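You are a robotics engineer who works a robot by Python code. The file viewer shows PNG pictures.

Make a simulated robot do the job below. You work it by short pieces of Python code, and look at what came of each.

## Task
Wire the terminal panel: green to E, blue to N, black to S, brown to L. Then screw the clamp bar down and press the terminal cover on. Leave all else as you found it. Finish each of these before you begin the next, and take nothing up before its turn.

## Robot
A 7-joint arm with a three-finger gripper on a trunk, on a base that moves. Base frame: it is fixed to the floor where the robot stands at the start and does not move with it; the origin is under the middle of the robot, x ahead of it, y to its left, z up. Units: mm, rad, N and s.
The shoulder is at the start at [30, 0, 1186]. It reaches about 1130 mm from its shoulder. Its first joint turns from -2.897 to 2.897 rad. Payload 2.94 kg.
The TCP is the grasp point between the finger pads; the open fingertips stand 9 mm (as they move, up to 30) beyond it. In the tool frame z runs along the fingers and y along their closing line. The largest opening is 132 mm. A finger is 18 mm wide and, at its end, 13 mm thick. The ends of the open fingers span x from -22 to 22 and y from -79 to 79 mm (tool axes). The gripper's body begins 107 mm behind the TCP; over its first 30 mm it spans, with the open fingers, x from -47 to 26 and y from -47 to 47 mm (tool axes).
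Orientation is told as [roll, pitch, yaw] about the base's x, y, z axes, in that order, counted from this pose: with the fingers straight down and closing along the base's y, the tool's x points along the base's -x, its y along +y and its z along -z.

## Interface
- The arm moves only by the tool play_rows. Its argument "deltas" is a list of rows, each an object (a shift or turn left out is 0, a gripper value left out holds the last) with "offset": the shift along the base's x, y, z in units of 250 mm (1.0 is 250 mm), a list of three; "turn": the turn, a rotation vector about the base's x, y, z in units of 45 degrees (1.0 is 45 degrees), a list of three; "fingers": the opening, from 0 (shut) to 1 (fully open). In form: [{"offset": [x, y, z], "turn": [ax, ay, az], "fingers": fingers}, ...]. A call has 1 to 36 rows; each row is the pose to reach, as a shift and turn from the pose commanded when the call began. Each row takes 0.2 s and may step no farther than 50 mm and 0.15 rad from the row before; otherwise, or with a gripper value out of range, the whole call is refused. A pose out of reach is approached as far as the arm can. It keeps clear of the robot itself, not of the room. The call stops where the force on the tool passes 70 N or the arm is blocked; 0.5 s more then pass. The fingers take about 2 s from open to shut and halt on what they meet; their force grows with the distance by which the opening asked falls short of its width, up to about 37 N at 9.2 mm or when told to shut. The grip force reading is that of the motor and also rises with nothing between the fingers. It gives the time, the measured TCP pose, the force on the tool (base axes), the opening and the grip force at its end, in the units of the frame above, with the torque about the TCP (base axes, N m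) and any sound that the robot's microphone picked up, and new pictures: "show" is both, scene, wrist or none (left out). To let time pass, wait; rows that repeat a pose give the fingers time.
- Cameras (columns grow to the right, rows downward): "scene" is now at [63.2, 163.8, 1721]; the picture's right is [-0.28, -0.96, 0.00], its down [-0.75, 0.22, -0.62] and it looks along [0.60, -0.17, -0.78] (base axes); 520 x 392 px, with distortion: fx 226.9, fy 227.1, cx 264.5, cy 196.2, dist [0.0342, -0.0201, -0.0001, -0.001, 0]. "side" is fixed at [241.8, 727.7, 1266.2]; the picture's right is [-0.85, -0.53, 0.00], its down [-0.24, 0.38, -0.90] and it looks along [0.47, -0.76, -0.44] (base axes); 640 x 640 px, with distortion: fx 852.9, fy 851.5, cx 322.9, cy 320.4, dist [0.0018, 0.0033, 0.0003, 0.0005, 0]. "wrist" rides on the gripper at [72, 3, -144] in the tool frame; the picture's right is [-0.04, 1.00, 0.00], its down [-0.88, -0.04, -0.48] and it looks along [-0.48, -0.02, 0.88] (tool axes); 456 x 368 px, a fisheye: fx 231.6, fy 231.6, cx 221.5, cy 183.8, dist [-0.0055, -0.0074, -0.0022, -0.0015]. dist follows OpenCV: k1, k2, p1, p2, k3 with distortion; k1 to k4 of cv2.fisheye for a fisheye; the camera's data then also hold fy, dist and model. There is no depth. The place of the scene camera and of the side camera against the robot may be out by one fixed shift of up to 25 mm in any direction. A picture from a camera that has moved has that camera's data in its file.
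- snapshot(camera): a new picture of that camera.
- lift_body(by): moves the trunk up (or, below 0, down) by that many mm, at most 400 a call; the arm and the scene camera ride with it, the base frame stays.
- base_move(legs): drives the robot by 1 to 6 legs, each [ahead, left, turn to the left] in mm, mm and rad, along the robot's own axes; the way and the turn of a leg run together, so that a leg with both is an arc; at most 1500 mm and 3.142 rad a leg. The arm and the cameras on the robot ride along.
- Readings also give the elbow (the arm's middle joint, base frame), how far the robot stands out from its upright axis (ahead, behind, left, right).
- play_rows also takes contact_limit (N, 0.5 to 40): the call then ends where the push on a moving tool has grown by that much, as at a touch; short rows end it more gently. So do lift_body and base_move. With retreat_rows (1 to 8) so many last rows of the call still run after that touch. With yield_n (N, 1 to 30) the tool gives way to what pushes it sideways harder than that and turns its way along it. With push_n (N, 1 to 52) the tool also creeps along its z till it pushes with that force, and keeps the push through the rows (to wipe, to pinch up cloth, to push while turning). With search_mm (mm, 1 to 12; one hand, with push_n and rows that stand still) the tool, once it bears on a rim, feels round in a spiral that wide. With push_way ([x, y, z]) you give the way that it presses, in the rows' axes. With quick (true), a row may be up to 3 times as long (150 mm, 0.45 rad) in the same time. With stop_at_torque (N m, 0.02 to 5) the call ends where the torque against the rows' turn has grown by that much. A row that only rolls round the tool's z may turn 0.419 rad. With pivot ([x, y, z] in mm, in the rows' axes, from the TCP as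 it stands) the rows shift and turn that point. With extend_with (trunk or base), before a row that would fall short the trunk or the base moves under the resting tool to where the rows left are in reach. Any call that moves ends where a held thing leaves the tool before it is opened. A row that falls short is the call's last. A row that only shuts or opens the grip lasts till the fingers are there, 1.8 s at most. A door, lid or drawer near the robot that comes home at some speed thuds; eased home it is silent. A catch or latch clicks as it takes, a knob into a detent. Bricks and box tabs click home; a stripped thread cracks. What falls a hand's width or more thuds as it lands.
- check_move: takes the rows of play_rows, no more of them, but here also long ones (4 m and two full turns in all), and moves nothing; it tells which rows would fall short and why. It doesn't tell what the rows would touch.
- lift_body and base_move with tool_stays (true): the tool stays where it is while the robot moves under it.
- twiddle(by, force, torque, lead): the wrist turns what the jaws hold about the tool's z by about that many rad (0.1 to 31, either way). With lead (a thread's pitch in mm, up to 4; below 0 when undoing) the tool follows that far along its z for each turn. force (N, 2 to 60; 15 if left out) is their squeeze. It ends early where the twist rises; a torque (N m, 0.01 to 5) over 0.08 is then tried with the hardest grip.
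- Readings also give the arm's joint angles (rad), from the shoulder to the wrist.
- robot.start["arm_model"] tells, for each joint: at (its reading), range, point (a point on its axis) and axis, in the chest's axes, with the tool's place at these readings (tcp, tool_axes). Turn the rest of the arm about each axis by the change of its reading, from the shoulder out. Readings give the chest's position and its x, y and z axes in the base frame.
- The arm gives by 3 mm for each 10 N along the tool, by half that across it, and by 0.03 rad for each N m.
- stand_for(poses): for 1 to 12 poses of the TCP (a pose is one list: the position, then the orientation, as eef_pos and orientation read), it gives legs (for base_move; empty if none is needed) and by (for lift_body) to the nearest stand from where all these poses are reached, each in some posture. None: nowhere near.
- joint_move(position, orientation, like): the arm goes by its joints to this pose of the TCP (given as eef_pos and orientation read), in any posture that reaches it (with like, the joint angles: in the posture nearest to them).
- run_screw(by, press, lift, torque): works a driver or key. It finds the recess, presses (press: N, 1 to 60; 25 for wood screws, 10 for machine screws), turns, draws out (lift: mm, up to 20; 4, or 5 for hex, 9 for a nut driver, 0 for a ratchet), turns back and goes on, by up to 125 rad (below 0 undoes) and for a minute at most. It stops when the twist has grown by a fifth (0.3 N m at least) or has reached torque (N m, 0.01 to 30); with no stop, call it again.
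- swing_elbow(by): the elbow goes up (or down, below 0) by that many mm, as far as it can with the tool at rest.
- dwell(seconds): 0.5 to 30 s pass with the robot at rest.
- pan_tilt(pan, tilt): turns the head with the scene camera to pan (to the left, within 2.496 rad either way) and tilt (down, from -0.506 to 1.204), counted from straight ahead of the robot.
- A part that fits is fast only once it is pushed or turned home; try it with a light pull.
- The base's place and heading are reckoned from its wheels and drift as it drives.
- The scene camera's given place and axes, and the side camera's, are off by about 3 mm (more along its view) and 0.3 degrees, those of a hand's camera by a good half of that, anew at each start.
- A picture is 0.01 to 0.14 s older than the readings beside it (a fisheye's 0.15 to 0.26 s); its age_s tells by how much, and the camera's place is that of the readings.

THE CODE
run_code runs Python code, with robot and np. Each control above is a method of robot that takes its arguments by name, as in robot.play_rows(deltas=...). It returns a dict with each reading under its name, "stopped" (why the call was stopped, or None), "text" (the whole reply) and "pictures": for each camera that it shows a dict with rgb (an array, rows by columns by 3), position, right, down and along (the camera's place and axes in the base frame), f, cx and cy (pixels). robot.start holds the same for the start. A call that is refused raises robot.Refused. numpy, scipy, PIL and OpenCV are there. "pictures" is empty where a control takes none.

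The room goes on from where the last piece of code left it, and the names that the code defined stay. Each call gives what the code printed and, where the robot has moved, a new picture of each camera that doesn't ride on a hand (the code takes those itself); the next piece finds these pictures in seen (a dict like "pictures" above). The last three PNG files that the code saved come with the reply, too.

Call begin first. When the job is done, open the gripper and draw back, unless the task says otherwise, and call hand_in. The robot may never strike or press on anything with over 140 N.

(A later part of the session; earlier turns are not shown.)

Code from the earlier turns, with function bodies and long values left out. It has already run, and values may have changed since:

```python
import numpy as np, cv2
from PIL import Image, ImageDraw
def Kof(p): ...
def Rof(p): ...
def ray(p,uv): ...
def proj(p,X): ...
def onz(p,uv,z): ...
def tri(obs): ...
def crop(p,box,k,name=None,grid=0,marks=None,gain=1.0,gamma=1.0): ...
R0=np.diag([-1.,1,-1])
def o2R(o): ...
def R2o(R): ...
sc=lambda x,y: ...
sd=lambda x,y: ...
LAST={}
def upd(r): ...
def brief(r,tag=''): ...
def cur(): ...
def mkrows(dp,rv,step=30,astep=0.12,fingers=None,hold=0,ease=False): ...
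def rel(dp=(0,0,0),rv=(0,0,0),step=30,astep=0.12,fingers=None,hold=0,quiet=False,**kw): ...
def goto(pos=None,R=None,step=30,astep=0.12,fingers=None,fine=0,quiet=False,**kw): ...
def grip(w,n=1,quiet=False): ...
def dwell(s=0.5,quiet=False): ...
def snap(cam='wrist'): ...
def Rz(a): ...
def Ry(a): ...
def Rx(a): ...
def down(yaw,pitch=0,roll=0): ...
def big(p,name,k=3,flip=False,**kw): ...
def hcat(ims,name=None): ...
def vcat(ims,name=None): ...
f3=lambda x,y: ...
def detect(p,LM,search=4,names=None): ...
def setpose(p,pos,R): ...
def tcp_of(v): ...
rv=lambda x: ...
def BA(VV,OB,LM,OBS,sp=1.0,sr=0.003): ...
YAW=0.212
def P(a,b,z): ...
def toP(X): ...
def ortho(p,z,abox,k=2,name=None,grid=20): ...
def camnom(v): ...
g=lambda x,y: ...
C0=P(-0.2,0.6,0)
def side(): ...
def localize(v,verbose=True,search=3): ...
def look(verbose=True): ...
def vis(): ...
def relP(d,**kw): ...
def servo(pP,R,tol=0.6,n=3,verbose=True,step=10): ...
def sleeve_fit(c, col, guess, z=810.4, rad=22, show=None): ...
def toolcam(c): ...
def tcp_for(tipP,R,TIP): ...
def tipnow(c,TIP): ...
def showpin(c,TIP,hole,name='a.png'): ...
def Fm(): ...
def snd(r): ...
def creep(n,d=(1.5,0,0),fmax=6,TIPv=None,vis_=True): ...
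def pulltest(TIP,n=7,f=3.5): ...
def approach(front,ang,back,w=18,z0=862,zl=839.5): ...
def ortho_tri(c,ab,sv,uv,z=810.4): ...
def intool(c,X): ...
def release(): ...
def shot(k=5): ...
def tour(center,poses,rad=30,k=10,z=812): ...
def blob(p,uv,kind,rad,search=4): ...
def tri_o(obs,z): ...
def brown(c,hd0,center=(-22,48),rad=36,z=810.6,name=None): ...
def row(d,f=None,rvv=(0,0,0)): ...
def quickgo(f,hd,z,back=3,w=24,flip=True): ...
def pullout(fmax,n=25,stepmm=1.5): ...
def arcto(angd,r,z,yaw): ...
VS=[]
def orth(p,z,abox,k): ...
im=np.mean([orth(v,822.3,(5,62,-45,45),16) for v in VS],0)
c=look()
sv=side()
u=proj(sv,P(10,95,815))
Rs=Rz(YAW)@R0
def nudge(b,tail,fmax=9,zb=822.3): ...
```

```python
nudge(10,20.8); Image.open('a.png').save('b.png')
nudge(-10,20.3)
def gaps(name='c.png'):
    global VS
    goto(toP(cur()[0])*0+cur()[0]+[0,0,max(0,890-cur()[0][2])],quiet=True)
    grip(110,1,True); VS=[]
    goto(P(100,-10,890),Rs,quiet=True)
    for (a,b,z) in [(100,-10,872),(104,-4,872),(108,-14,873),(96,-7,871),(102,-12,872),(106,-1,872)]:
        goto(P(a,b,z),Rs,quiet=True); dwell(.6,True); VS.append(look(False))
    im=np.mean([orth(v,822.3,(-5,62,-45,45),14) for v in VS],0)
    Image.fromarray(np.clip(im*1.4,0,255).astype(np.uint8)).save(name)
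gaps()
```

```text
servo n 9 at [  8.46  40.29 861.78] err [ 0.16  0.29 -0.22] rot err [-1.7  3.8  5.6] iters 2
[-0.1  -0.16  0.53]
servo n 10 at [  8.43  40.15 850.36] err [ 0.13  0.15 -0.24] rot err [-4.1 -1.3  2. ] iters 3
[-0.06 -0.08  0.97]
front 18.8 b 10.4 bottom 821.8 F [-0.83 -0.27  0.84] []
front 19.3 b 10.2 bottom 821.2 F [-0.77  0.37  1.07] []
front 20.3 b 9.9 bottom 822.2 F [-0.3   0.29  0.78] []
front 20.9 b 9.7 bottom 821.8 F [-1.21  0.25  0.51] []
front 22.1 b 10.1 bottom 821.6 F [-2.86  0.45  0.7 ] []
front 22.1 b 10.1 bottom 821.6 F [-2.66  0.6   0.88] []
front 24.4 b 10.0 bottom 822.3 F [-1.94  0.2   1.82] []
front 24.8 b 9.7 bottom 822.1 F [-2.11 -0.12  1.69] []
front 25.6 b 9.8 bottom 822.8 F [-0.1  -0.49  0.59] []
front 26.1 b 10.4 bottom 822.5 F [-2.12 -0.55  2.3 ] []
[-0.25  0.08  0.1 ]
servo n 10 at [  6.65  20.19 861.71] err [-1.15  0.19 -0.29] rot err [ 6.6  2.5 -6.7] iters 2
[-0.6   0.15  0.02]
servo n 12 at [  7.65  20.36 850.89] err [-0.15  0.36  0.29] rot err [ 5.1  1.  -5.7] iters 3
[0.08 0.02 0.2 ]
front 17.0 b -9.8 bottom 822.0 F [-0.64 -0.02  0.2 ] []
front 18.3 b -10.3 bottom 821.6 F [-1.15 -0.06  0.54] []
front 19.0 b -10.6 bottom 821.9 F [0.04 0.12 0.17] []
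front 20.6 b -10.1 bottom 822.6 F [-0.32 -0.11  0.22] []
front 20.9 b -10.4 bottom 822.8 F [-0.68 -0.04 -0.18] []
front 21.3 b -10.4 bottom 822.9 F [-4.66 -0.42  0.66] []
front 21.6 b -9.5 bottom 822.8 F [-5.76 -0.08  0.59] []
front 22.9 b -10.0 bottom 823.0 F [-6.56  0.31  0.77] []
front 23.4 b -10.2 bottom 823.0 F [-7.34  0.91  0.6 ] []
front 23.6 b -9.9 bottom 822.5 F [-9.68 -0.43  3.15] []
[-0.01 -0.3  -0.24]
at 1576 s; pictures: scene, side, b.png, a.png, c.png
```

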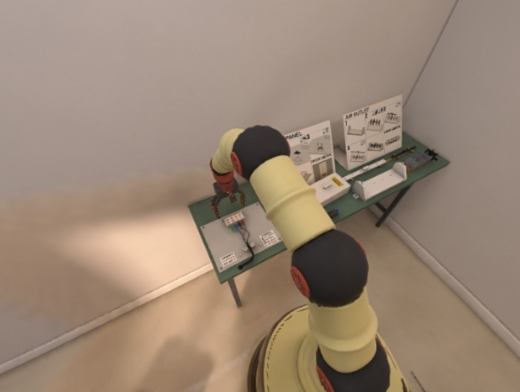

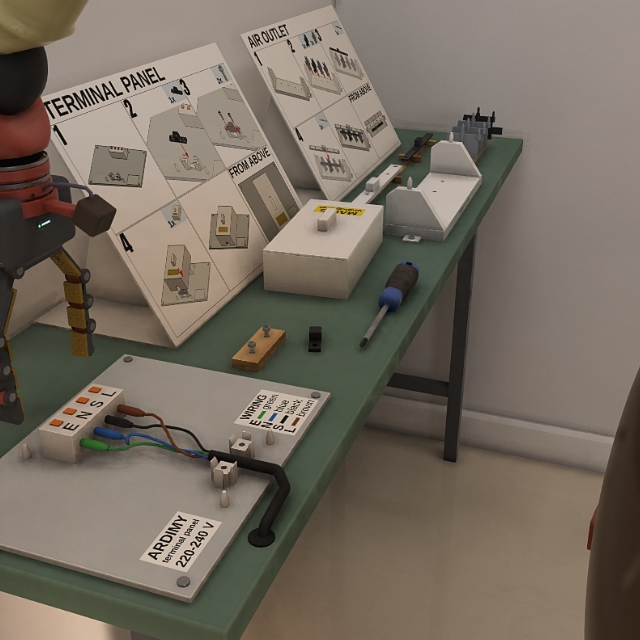

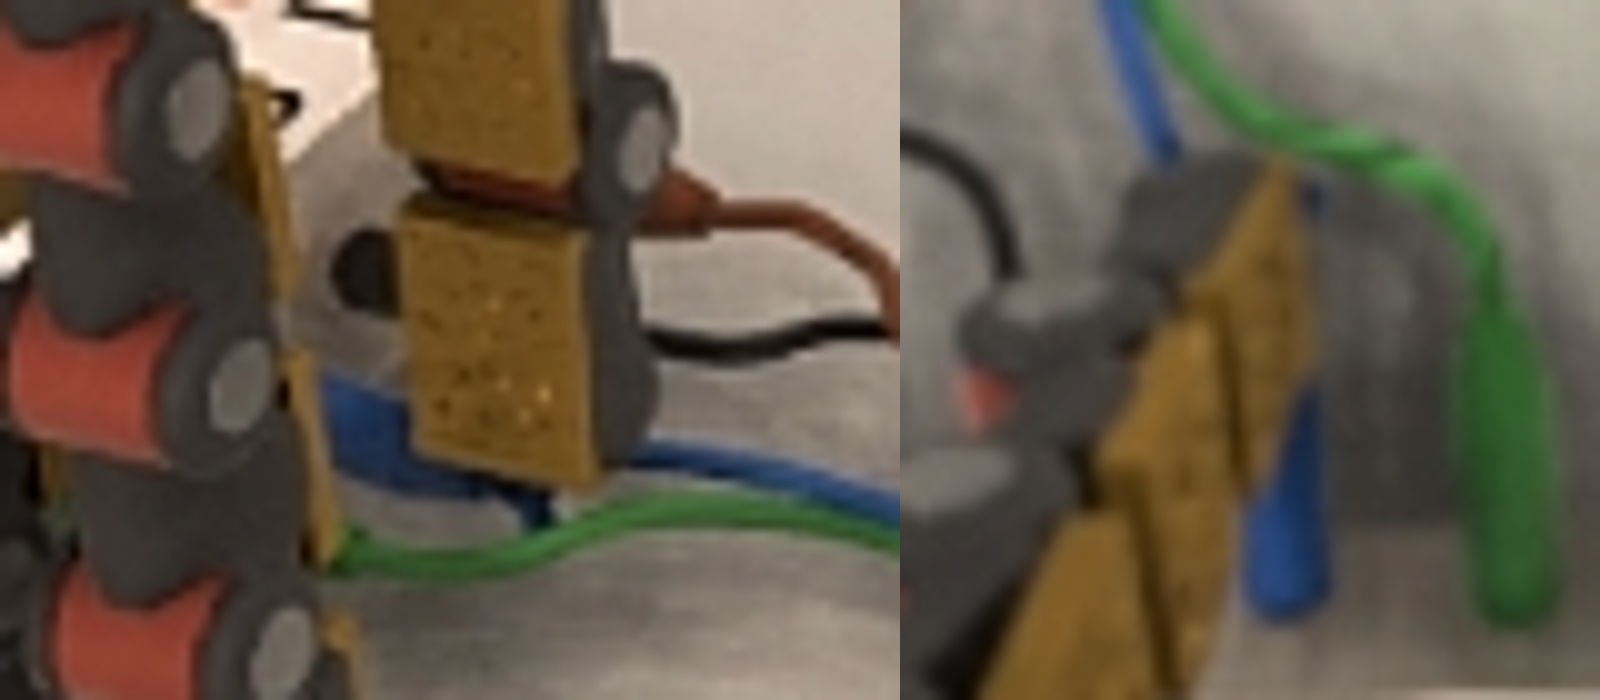

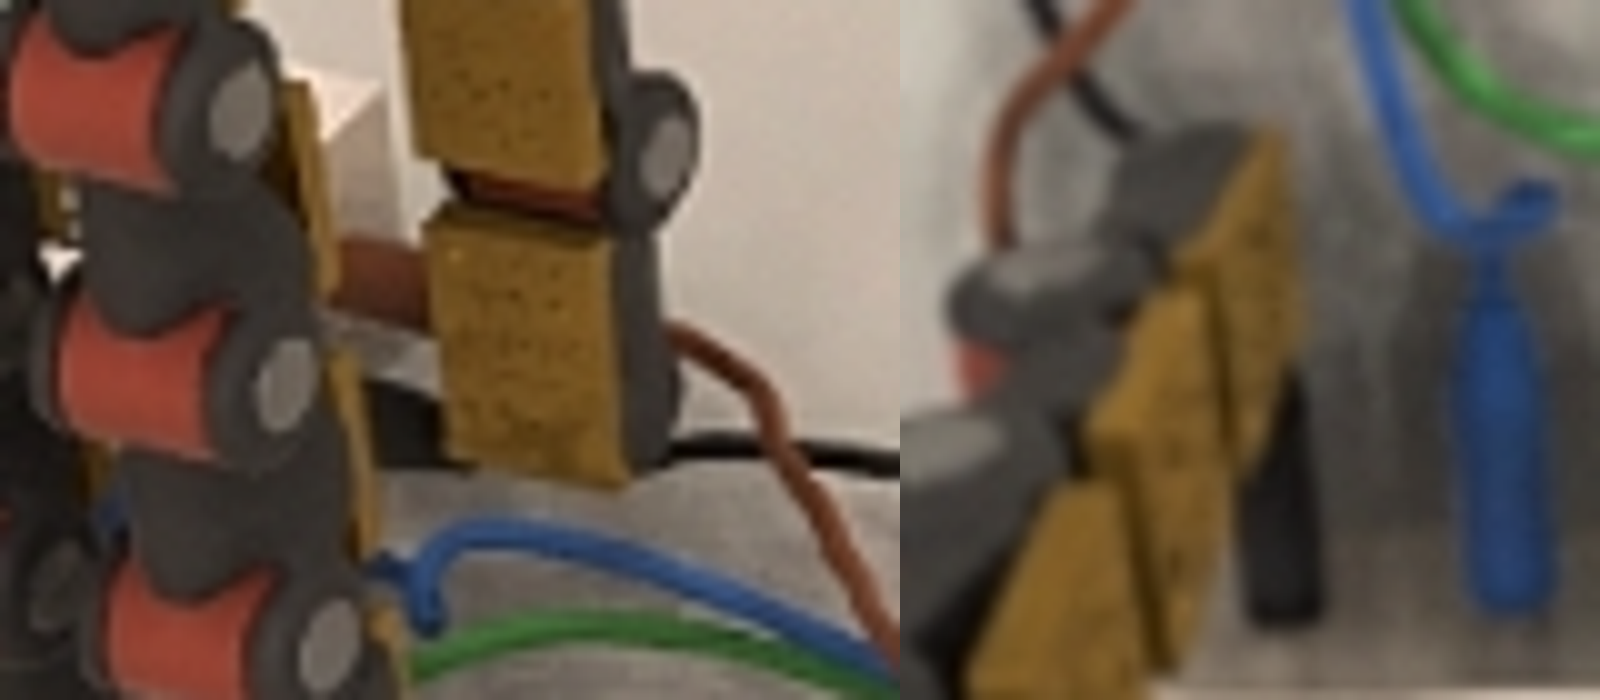

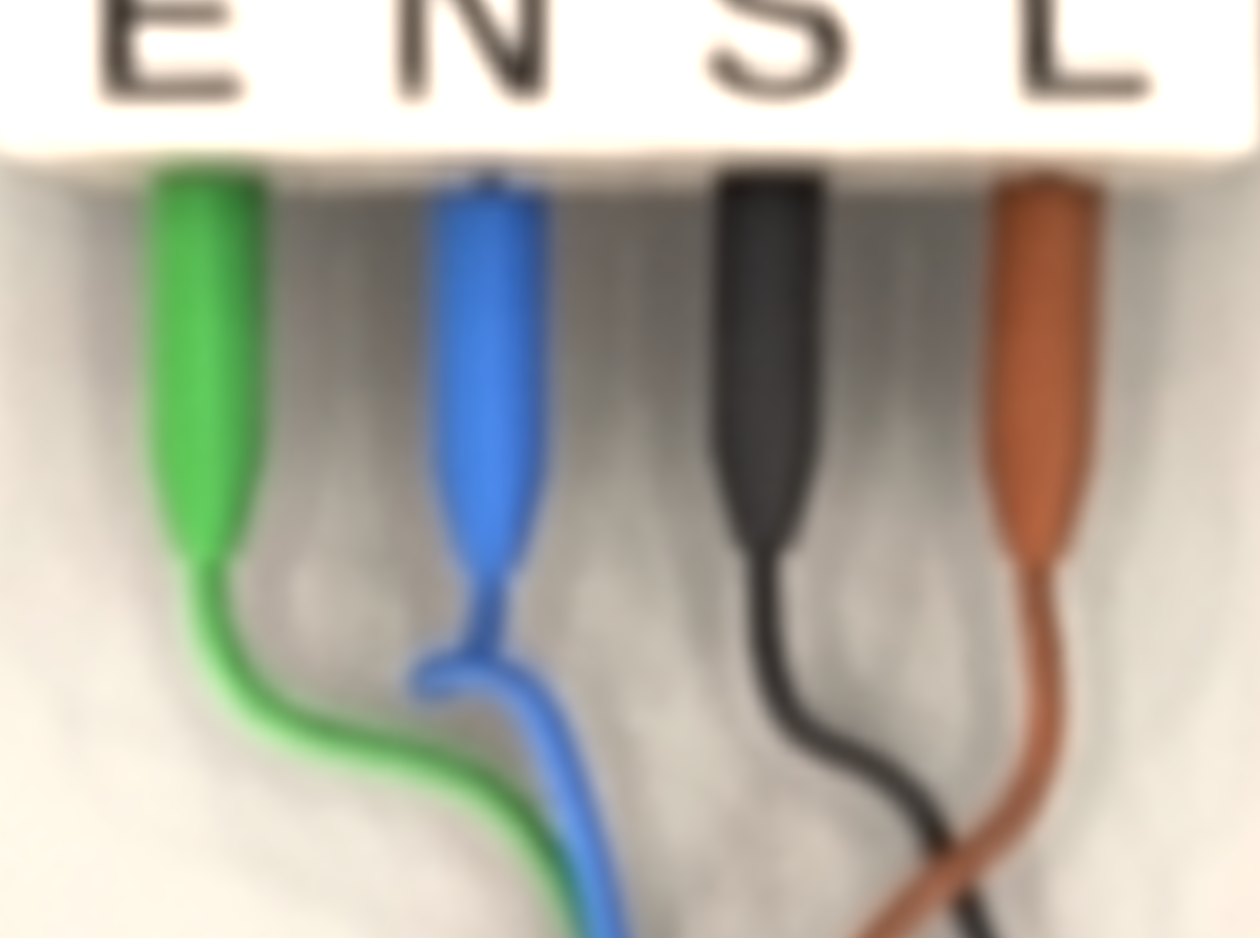

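```python
goto(P(100,0,895),Rs,quiet=True); grip(50,1,True); goto(P(8,40,895),Rs,quiet=True)
nudge(10,20.8,zb=819.8)
gaps()
```

```text
servo n 9 at [  9.21  40.22 862.32] err [0.91 0.22 0.32] rot err [0.3 0.4 1.2] iters 2
[-0.01  0.05 -0.03]
servo n 10 at [  8.44  40.29 848.05] err [ 0.14  0.29 -0.05] rot err [-2.6  1.4 -0.5] iters 3
[ 0.6  -0.26  0.51]
front 17.5 b 10.3 bottom 819.8 F [ 0.54 -0.28  0.79] []
front 17.4 b 9.7 bottom 820.9 F [ 0.35 -0.15  0.34] []
front 18.5 b 10.1 bottom 820.6 F [-1.04 -0.49 -0.08] []
front 19.5 b 9.5 bottom 819.6 F [-3.96  0.    0.56] []
front 19.6 b 9.4 bottom 819.6 F [-4.22 -0.25  0.88] []
front 20.1 b 9.0 bottom 819.6 F [-6.28  0.28  0.16] []
front 20.7 b 9.4 bottom 819.0 F [-7.14  0.17  0.35] []
front 21.8 b 9.3 bottom 819.2 F [-8.13  0.54 -0.12] []
front 22.2 b 9.2 bottom 819.1 F [-8.38 -0.24  0.77] []
front 22.3 b 9.5 bottom 818.7 F [-8.52 -0.64  1.3 ] []
front 22.7 b 9.3 bottom 818.9 F [-9.59 -0.13  0.41] []
[-0.01 -0.27 -0.11]
at 1617 s; pictures: scene, side, a.png, c.png
```

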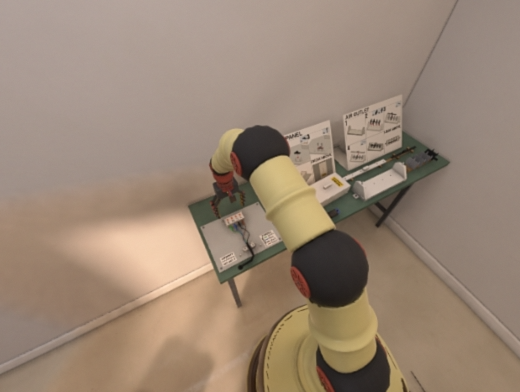

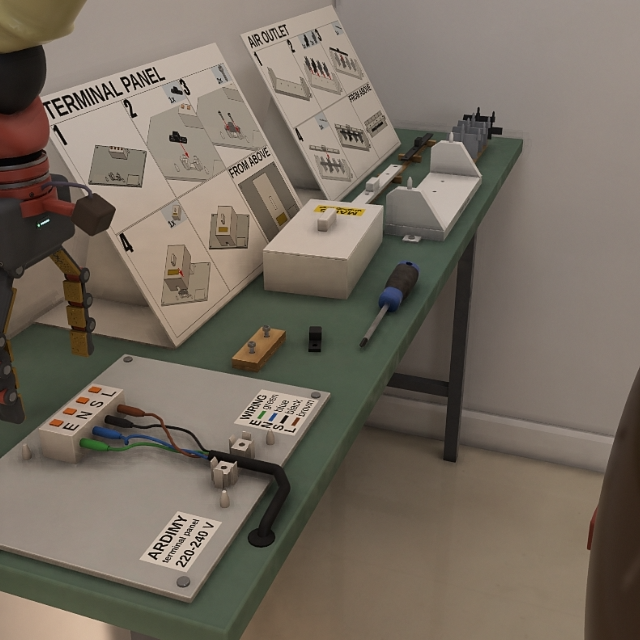

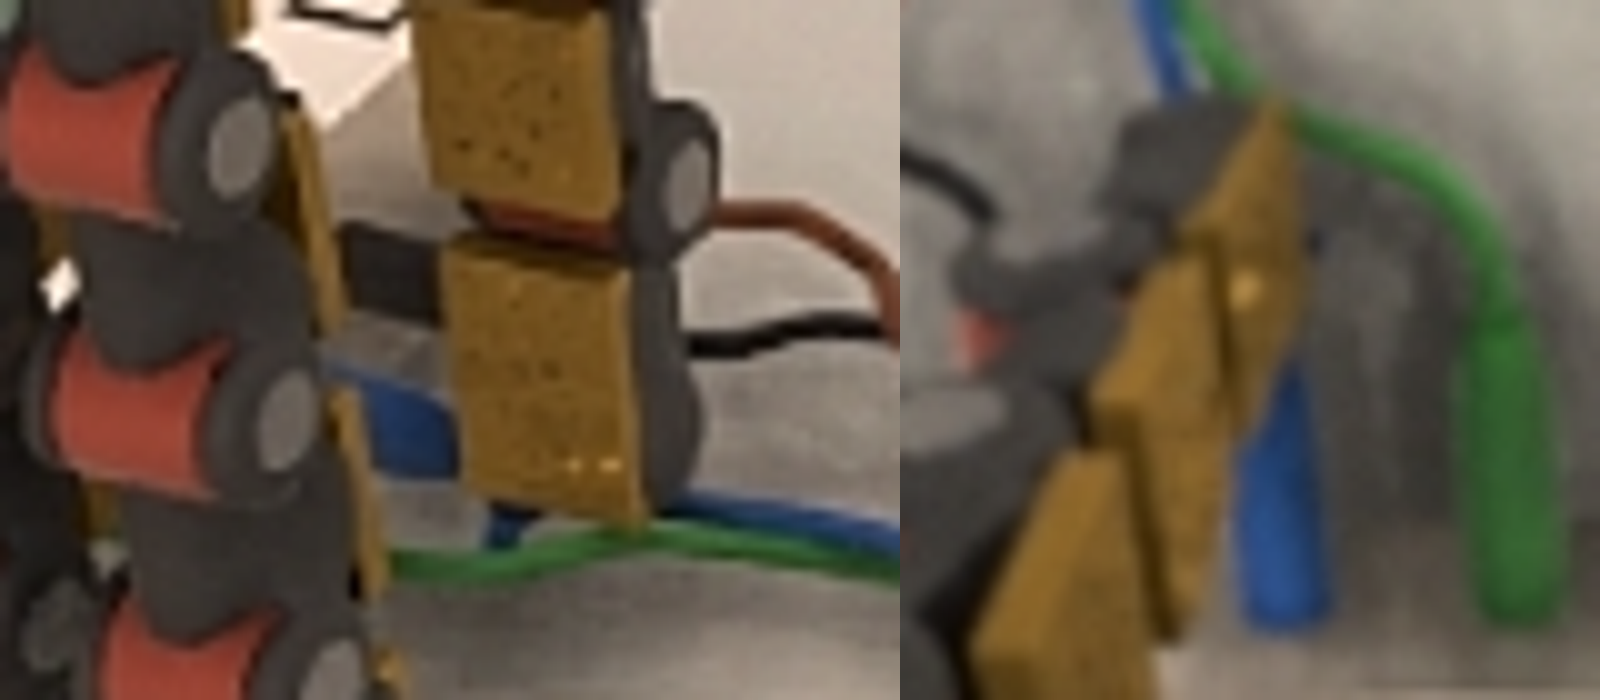

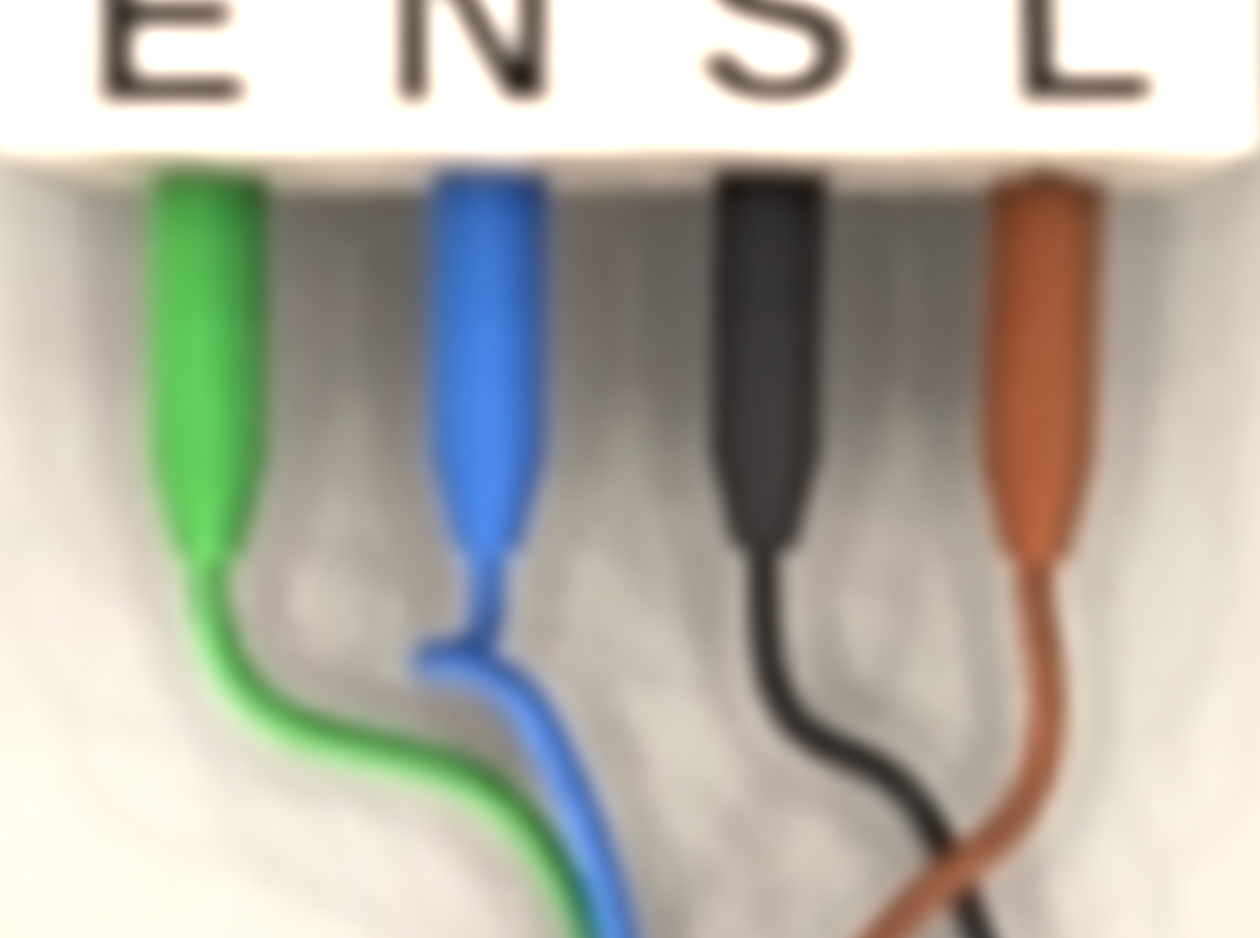

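```python
goto(P(60,-10,930),Rs,quiet=True)
goto(P(-20,-200,915),Rs,quiet=True); dwell(.6,True)
W=[]
c=look(); W.append(c); big(c,'a.png',3)
ortho(c,806,(-150,30,-330,-150),6,'b.png',grid=10)
sv=side(); u=proj(sv,P(-50,-240,810)); crop(sv,(u[0]-80,u[1]-45,u[0]+100,u[1]+45),9,'c.png',gain=1.4)
```

```text
loc n 9 tcp(panel) [ -20.87 -204.02  914.79] ori [ 2.8  6.6 -0. ] corr [-0.46 -1.31  0.3  -0.28 -0.06  0.18] vs read [ 1.27 -0.78 -0.91]
at 1620 s; pictures: scene, side, a.png, b.png, c.png
```

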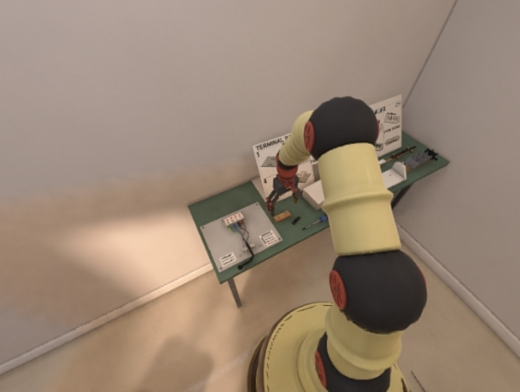

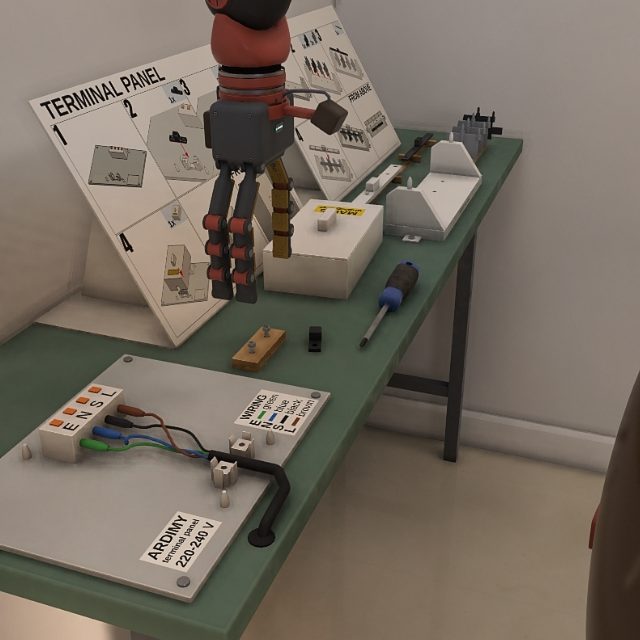

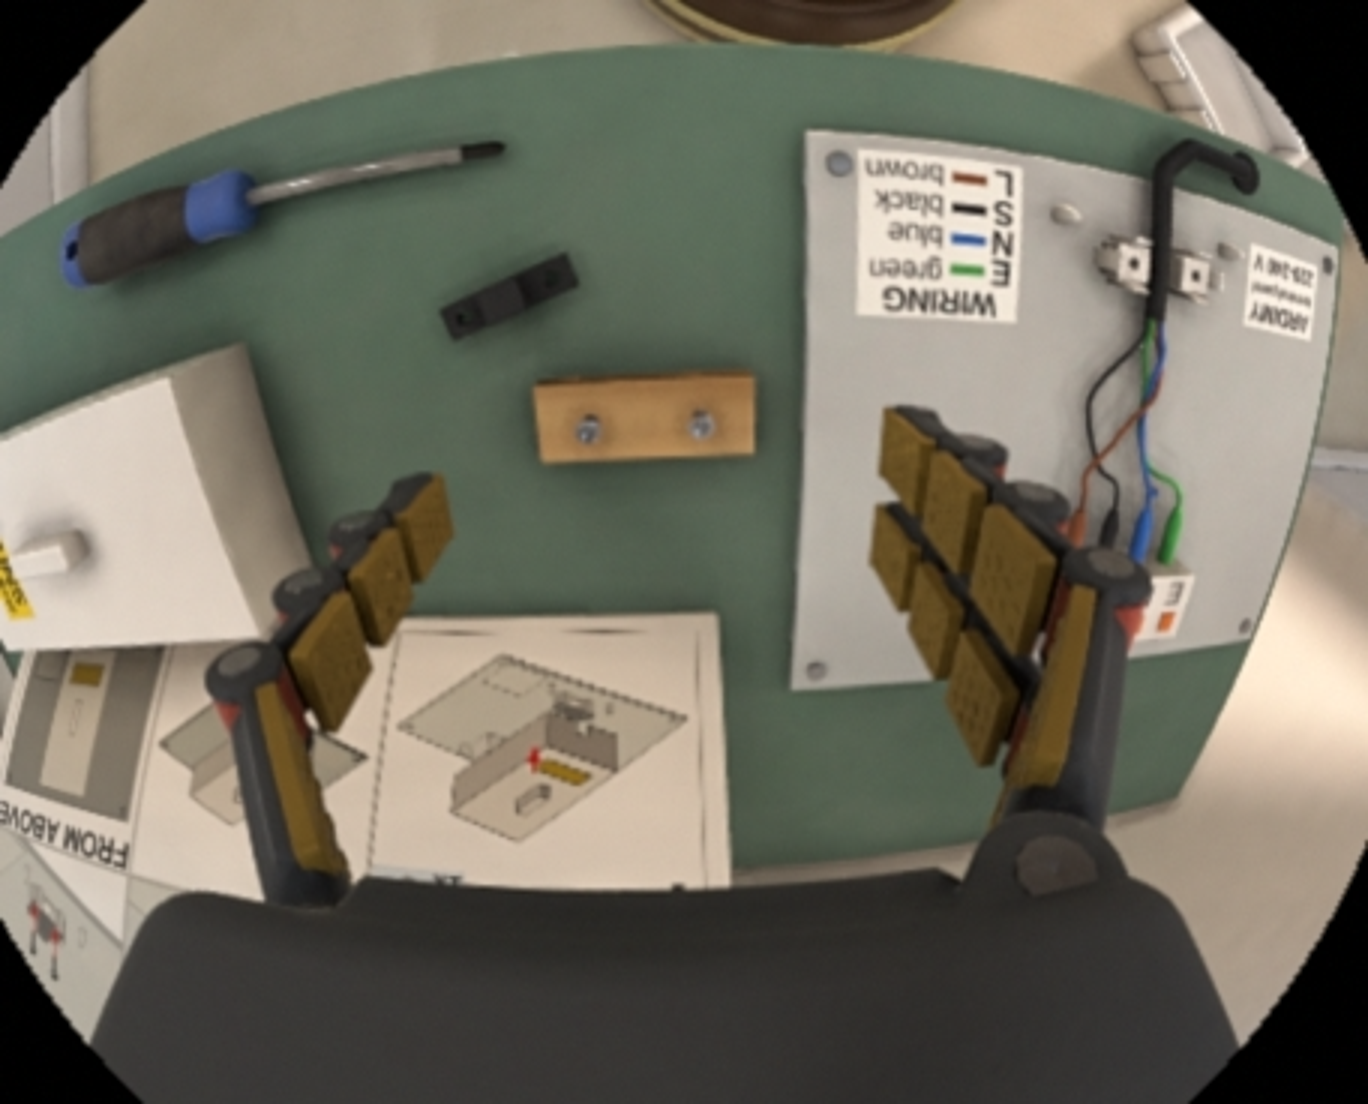

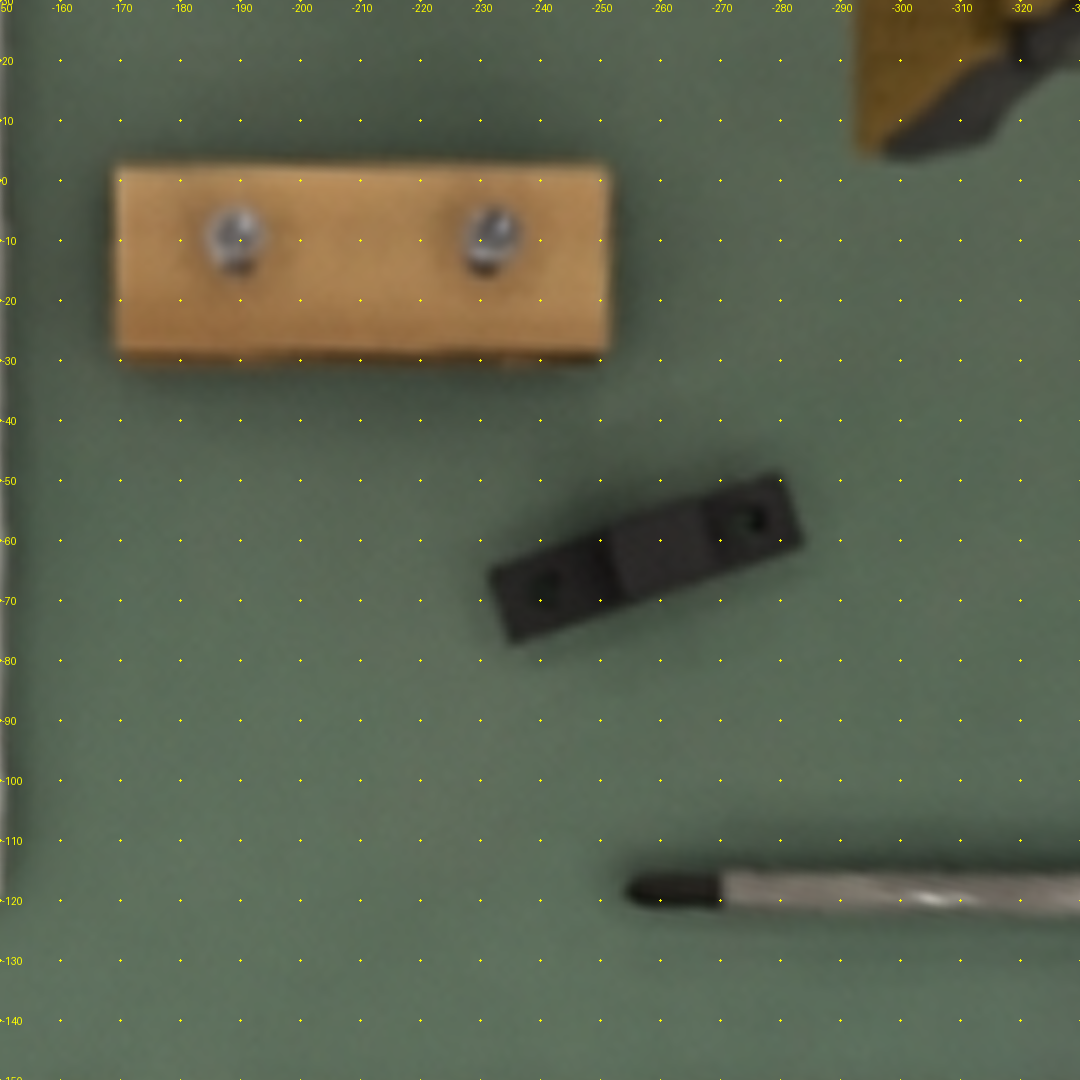

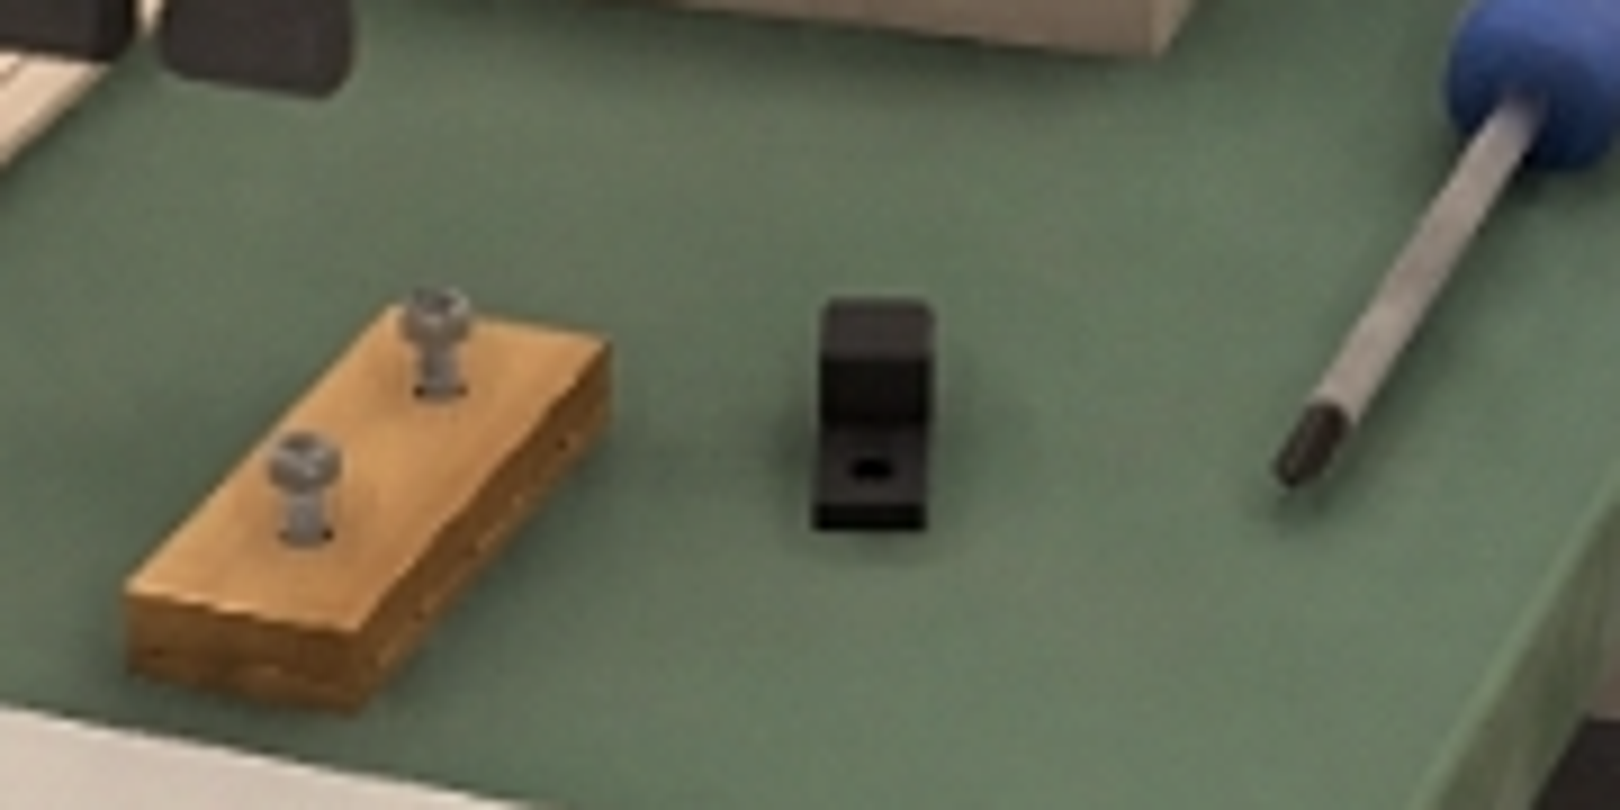

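```python
goto(P(-10,-120,900),Rs,quiet=True); dwell(.6,True); c=look(); W.append(c)
goto(P(-13,-4,865),Rs,quiet=True); dwell(.6,True); c=look(); W.append(c)
SV=[side() for _ in range(6)]
sv=dict(SV[0]); sv['rgb']=np.mean([s['rgb'] for s in SV],0).astype(np.uint8)
crop(sv,(120,60,300,200),8,'a.png',gain=1.1)
ortho(c,820.4,(-105,-60,-40,40),16,'b.png',grid=5)
print(toP(c['position']))
goto(P(20,-100,900),Rs,quiet=True); dwell(.6,True)
SV=[side() for _ in range(6)]
sv=dict(SV[0]); sv['rgb']=np.mean([s['rgb'] for s in SV],0).astype(np.uint8)
u=proj(sv,P(-83,0,820)); crop(sv,(u[0]-35,u[1]-35,u[0]+35,u[1]+35),16,'c.png',gain=1.3,grid=5,marks=proj(sv,[P(-83.2+da,b,z) for b in (18,-18) for da in (-9,9) for z in (820.4,828)]))
```

```text
loc n 9 tcp(panel) [  -7.09 -117.85  897.28] ori [-3.  -1.1 -0.4] corr [-1.16  0.36 -0.21  0.39  0.39  0.45] vs read [-0.18 -1.04  0.08]
loc n 12 tcp(panel) [-12.54  -5.82 863.94] ori [-2.5 -0.1 -0.3] corr [ 0.76  0.77  0.09 -0.33  0.73  0.24] vs read [-0.56 -0.89  0.14]
[ -82.44   -1.01 1004.99]
at 1626 s; pictures: scene, side, a.png, b.png, c.png
```

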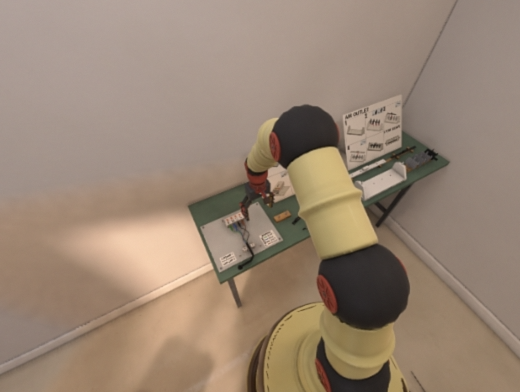

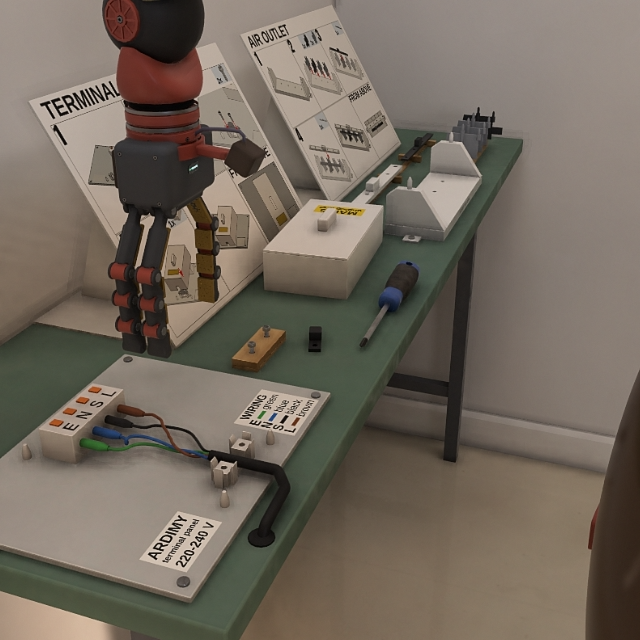

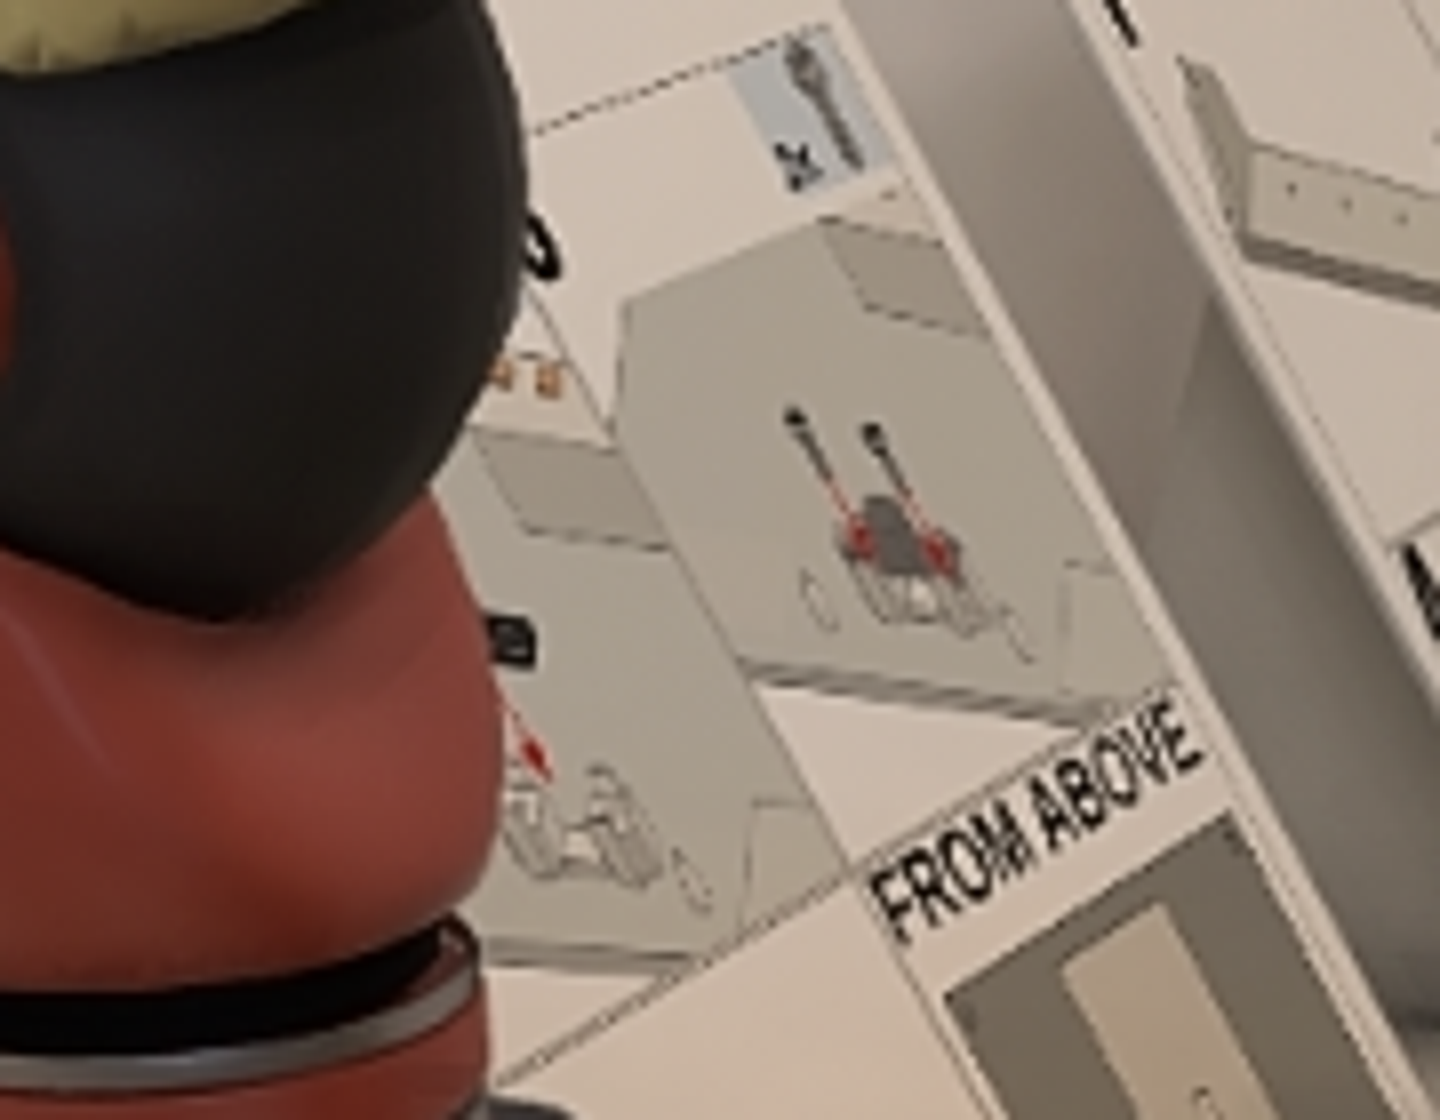

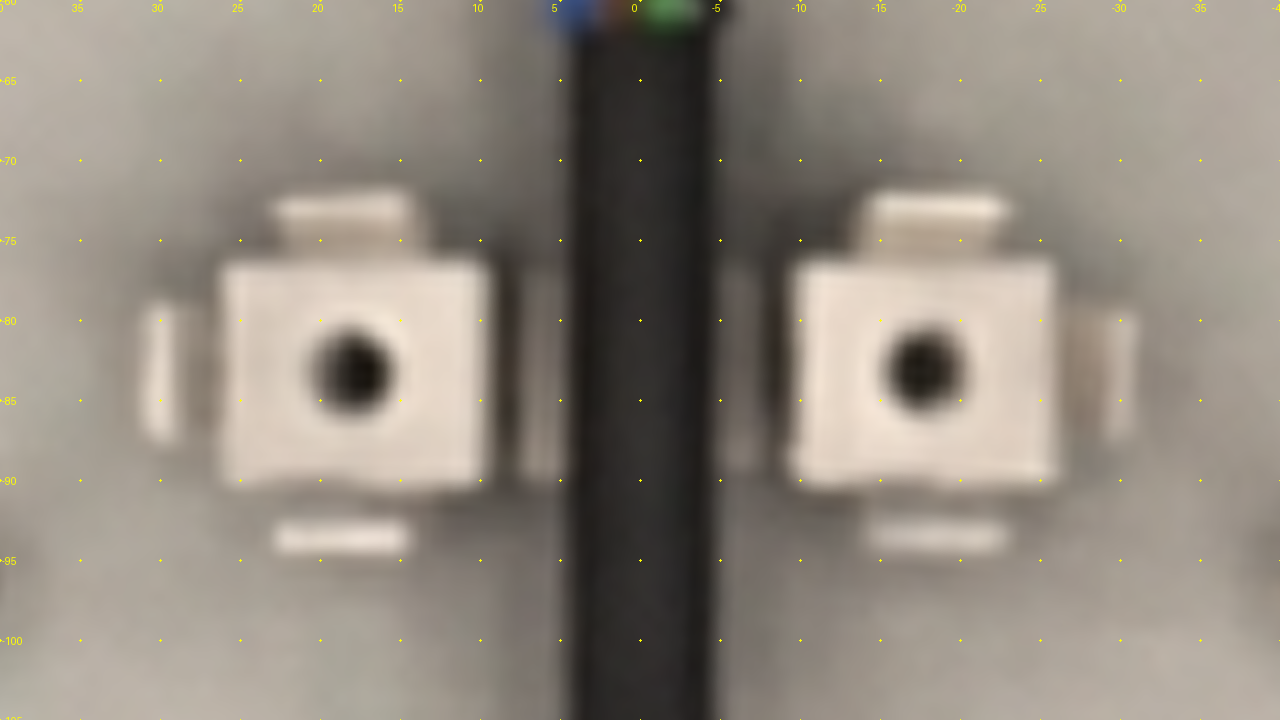

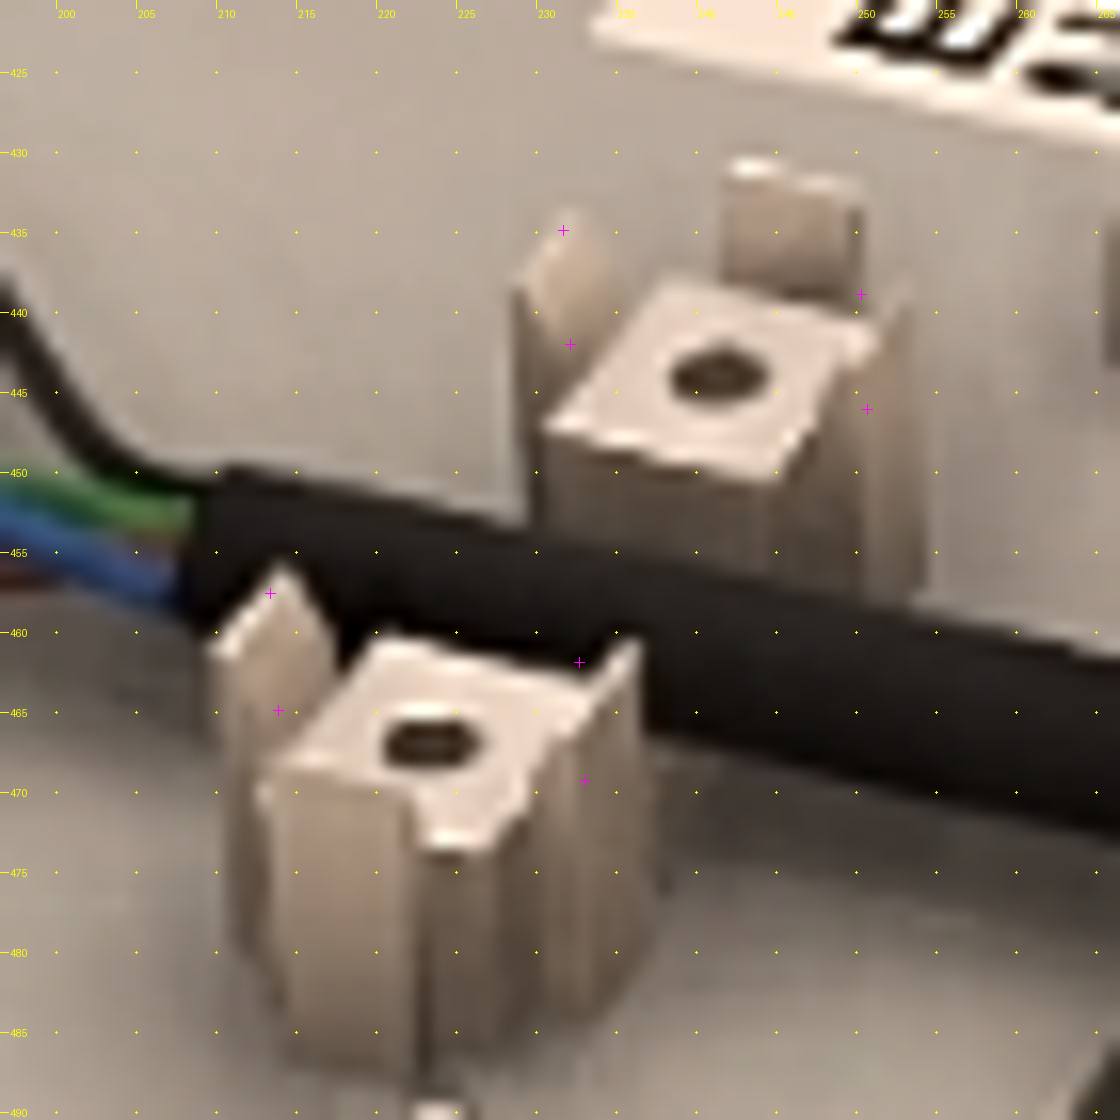

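```python
Rb=Rz(YAW+np.pi/2+0.323)@R0
grip(26,1,True)
goto(P(-62.7,-200,910),Rb,quiet=True)
c=servo((-62.7,-258.2,870),Rb,tol=0.8,n=2)
big(c,'a.png',2)
ortho(c,804.4,(-95,-30,-295,-220),12,'b.png',grid=5); print(toP(c['position']))
```

```text
servo n 7 at [ -62.58 -258.41  870.12] err [ 0.12 -0.21  0.12] rot err [ 4.9  3.6 -3.8] iters 2
[ -44.7  -325.25 1011.61]
at 1635 s; pictures: scene, side, a.png, b.png
```

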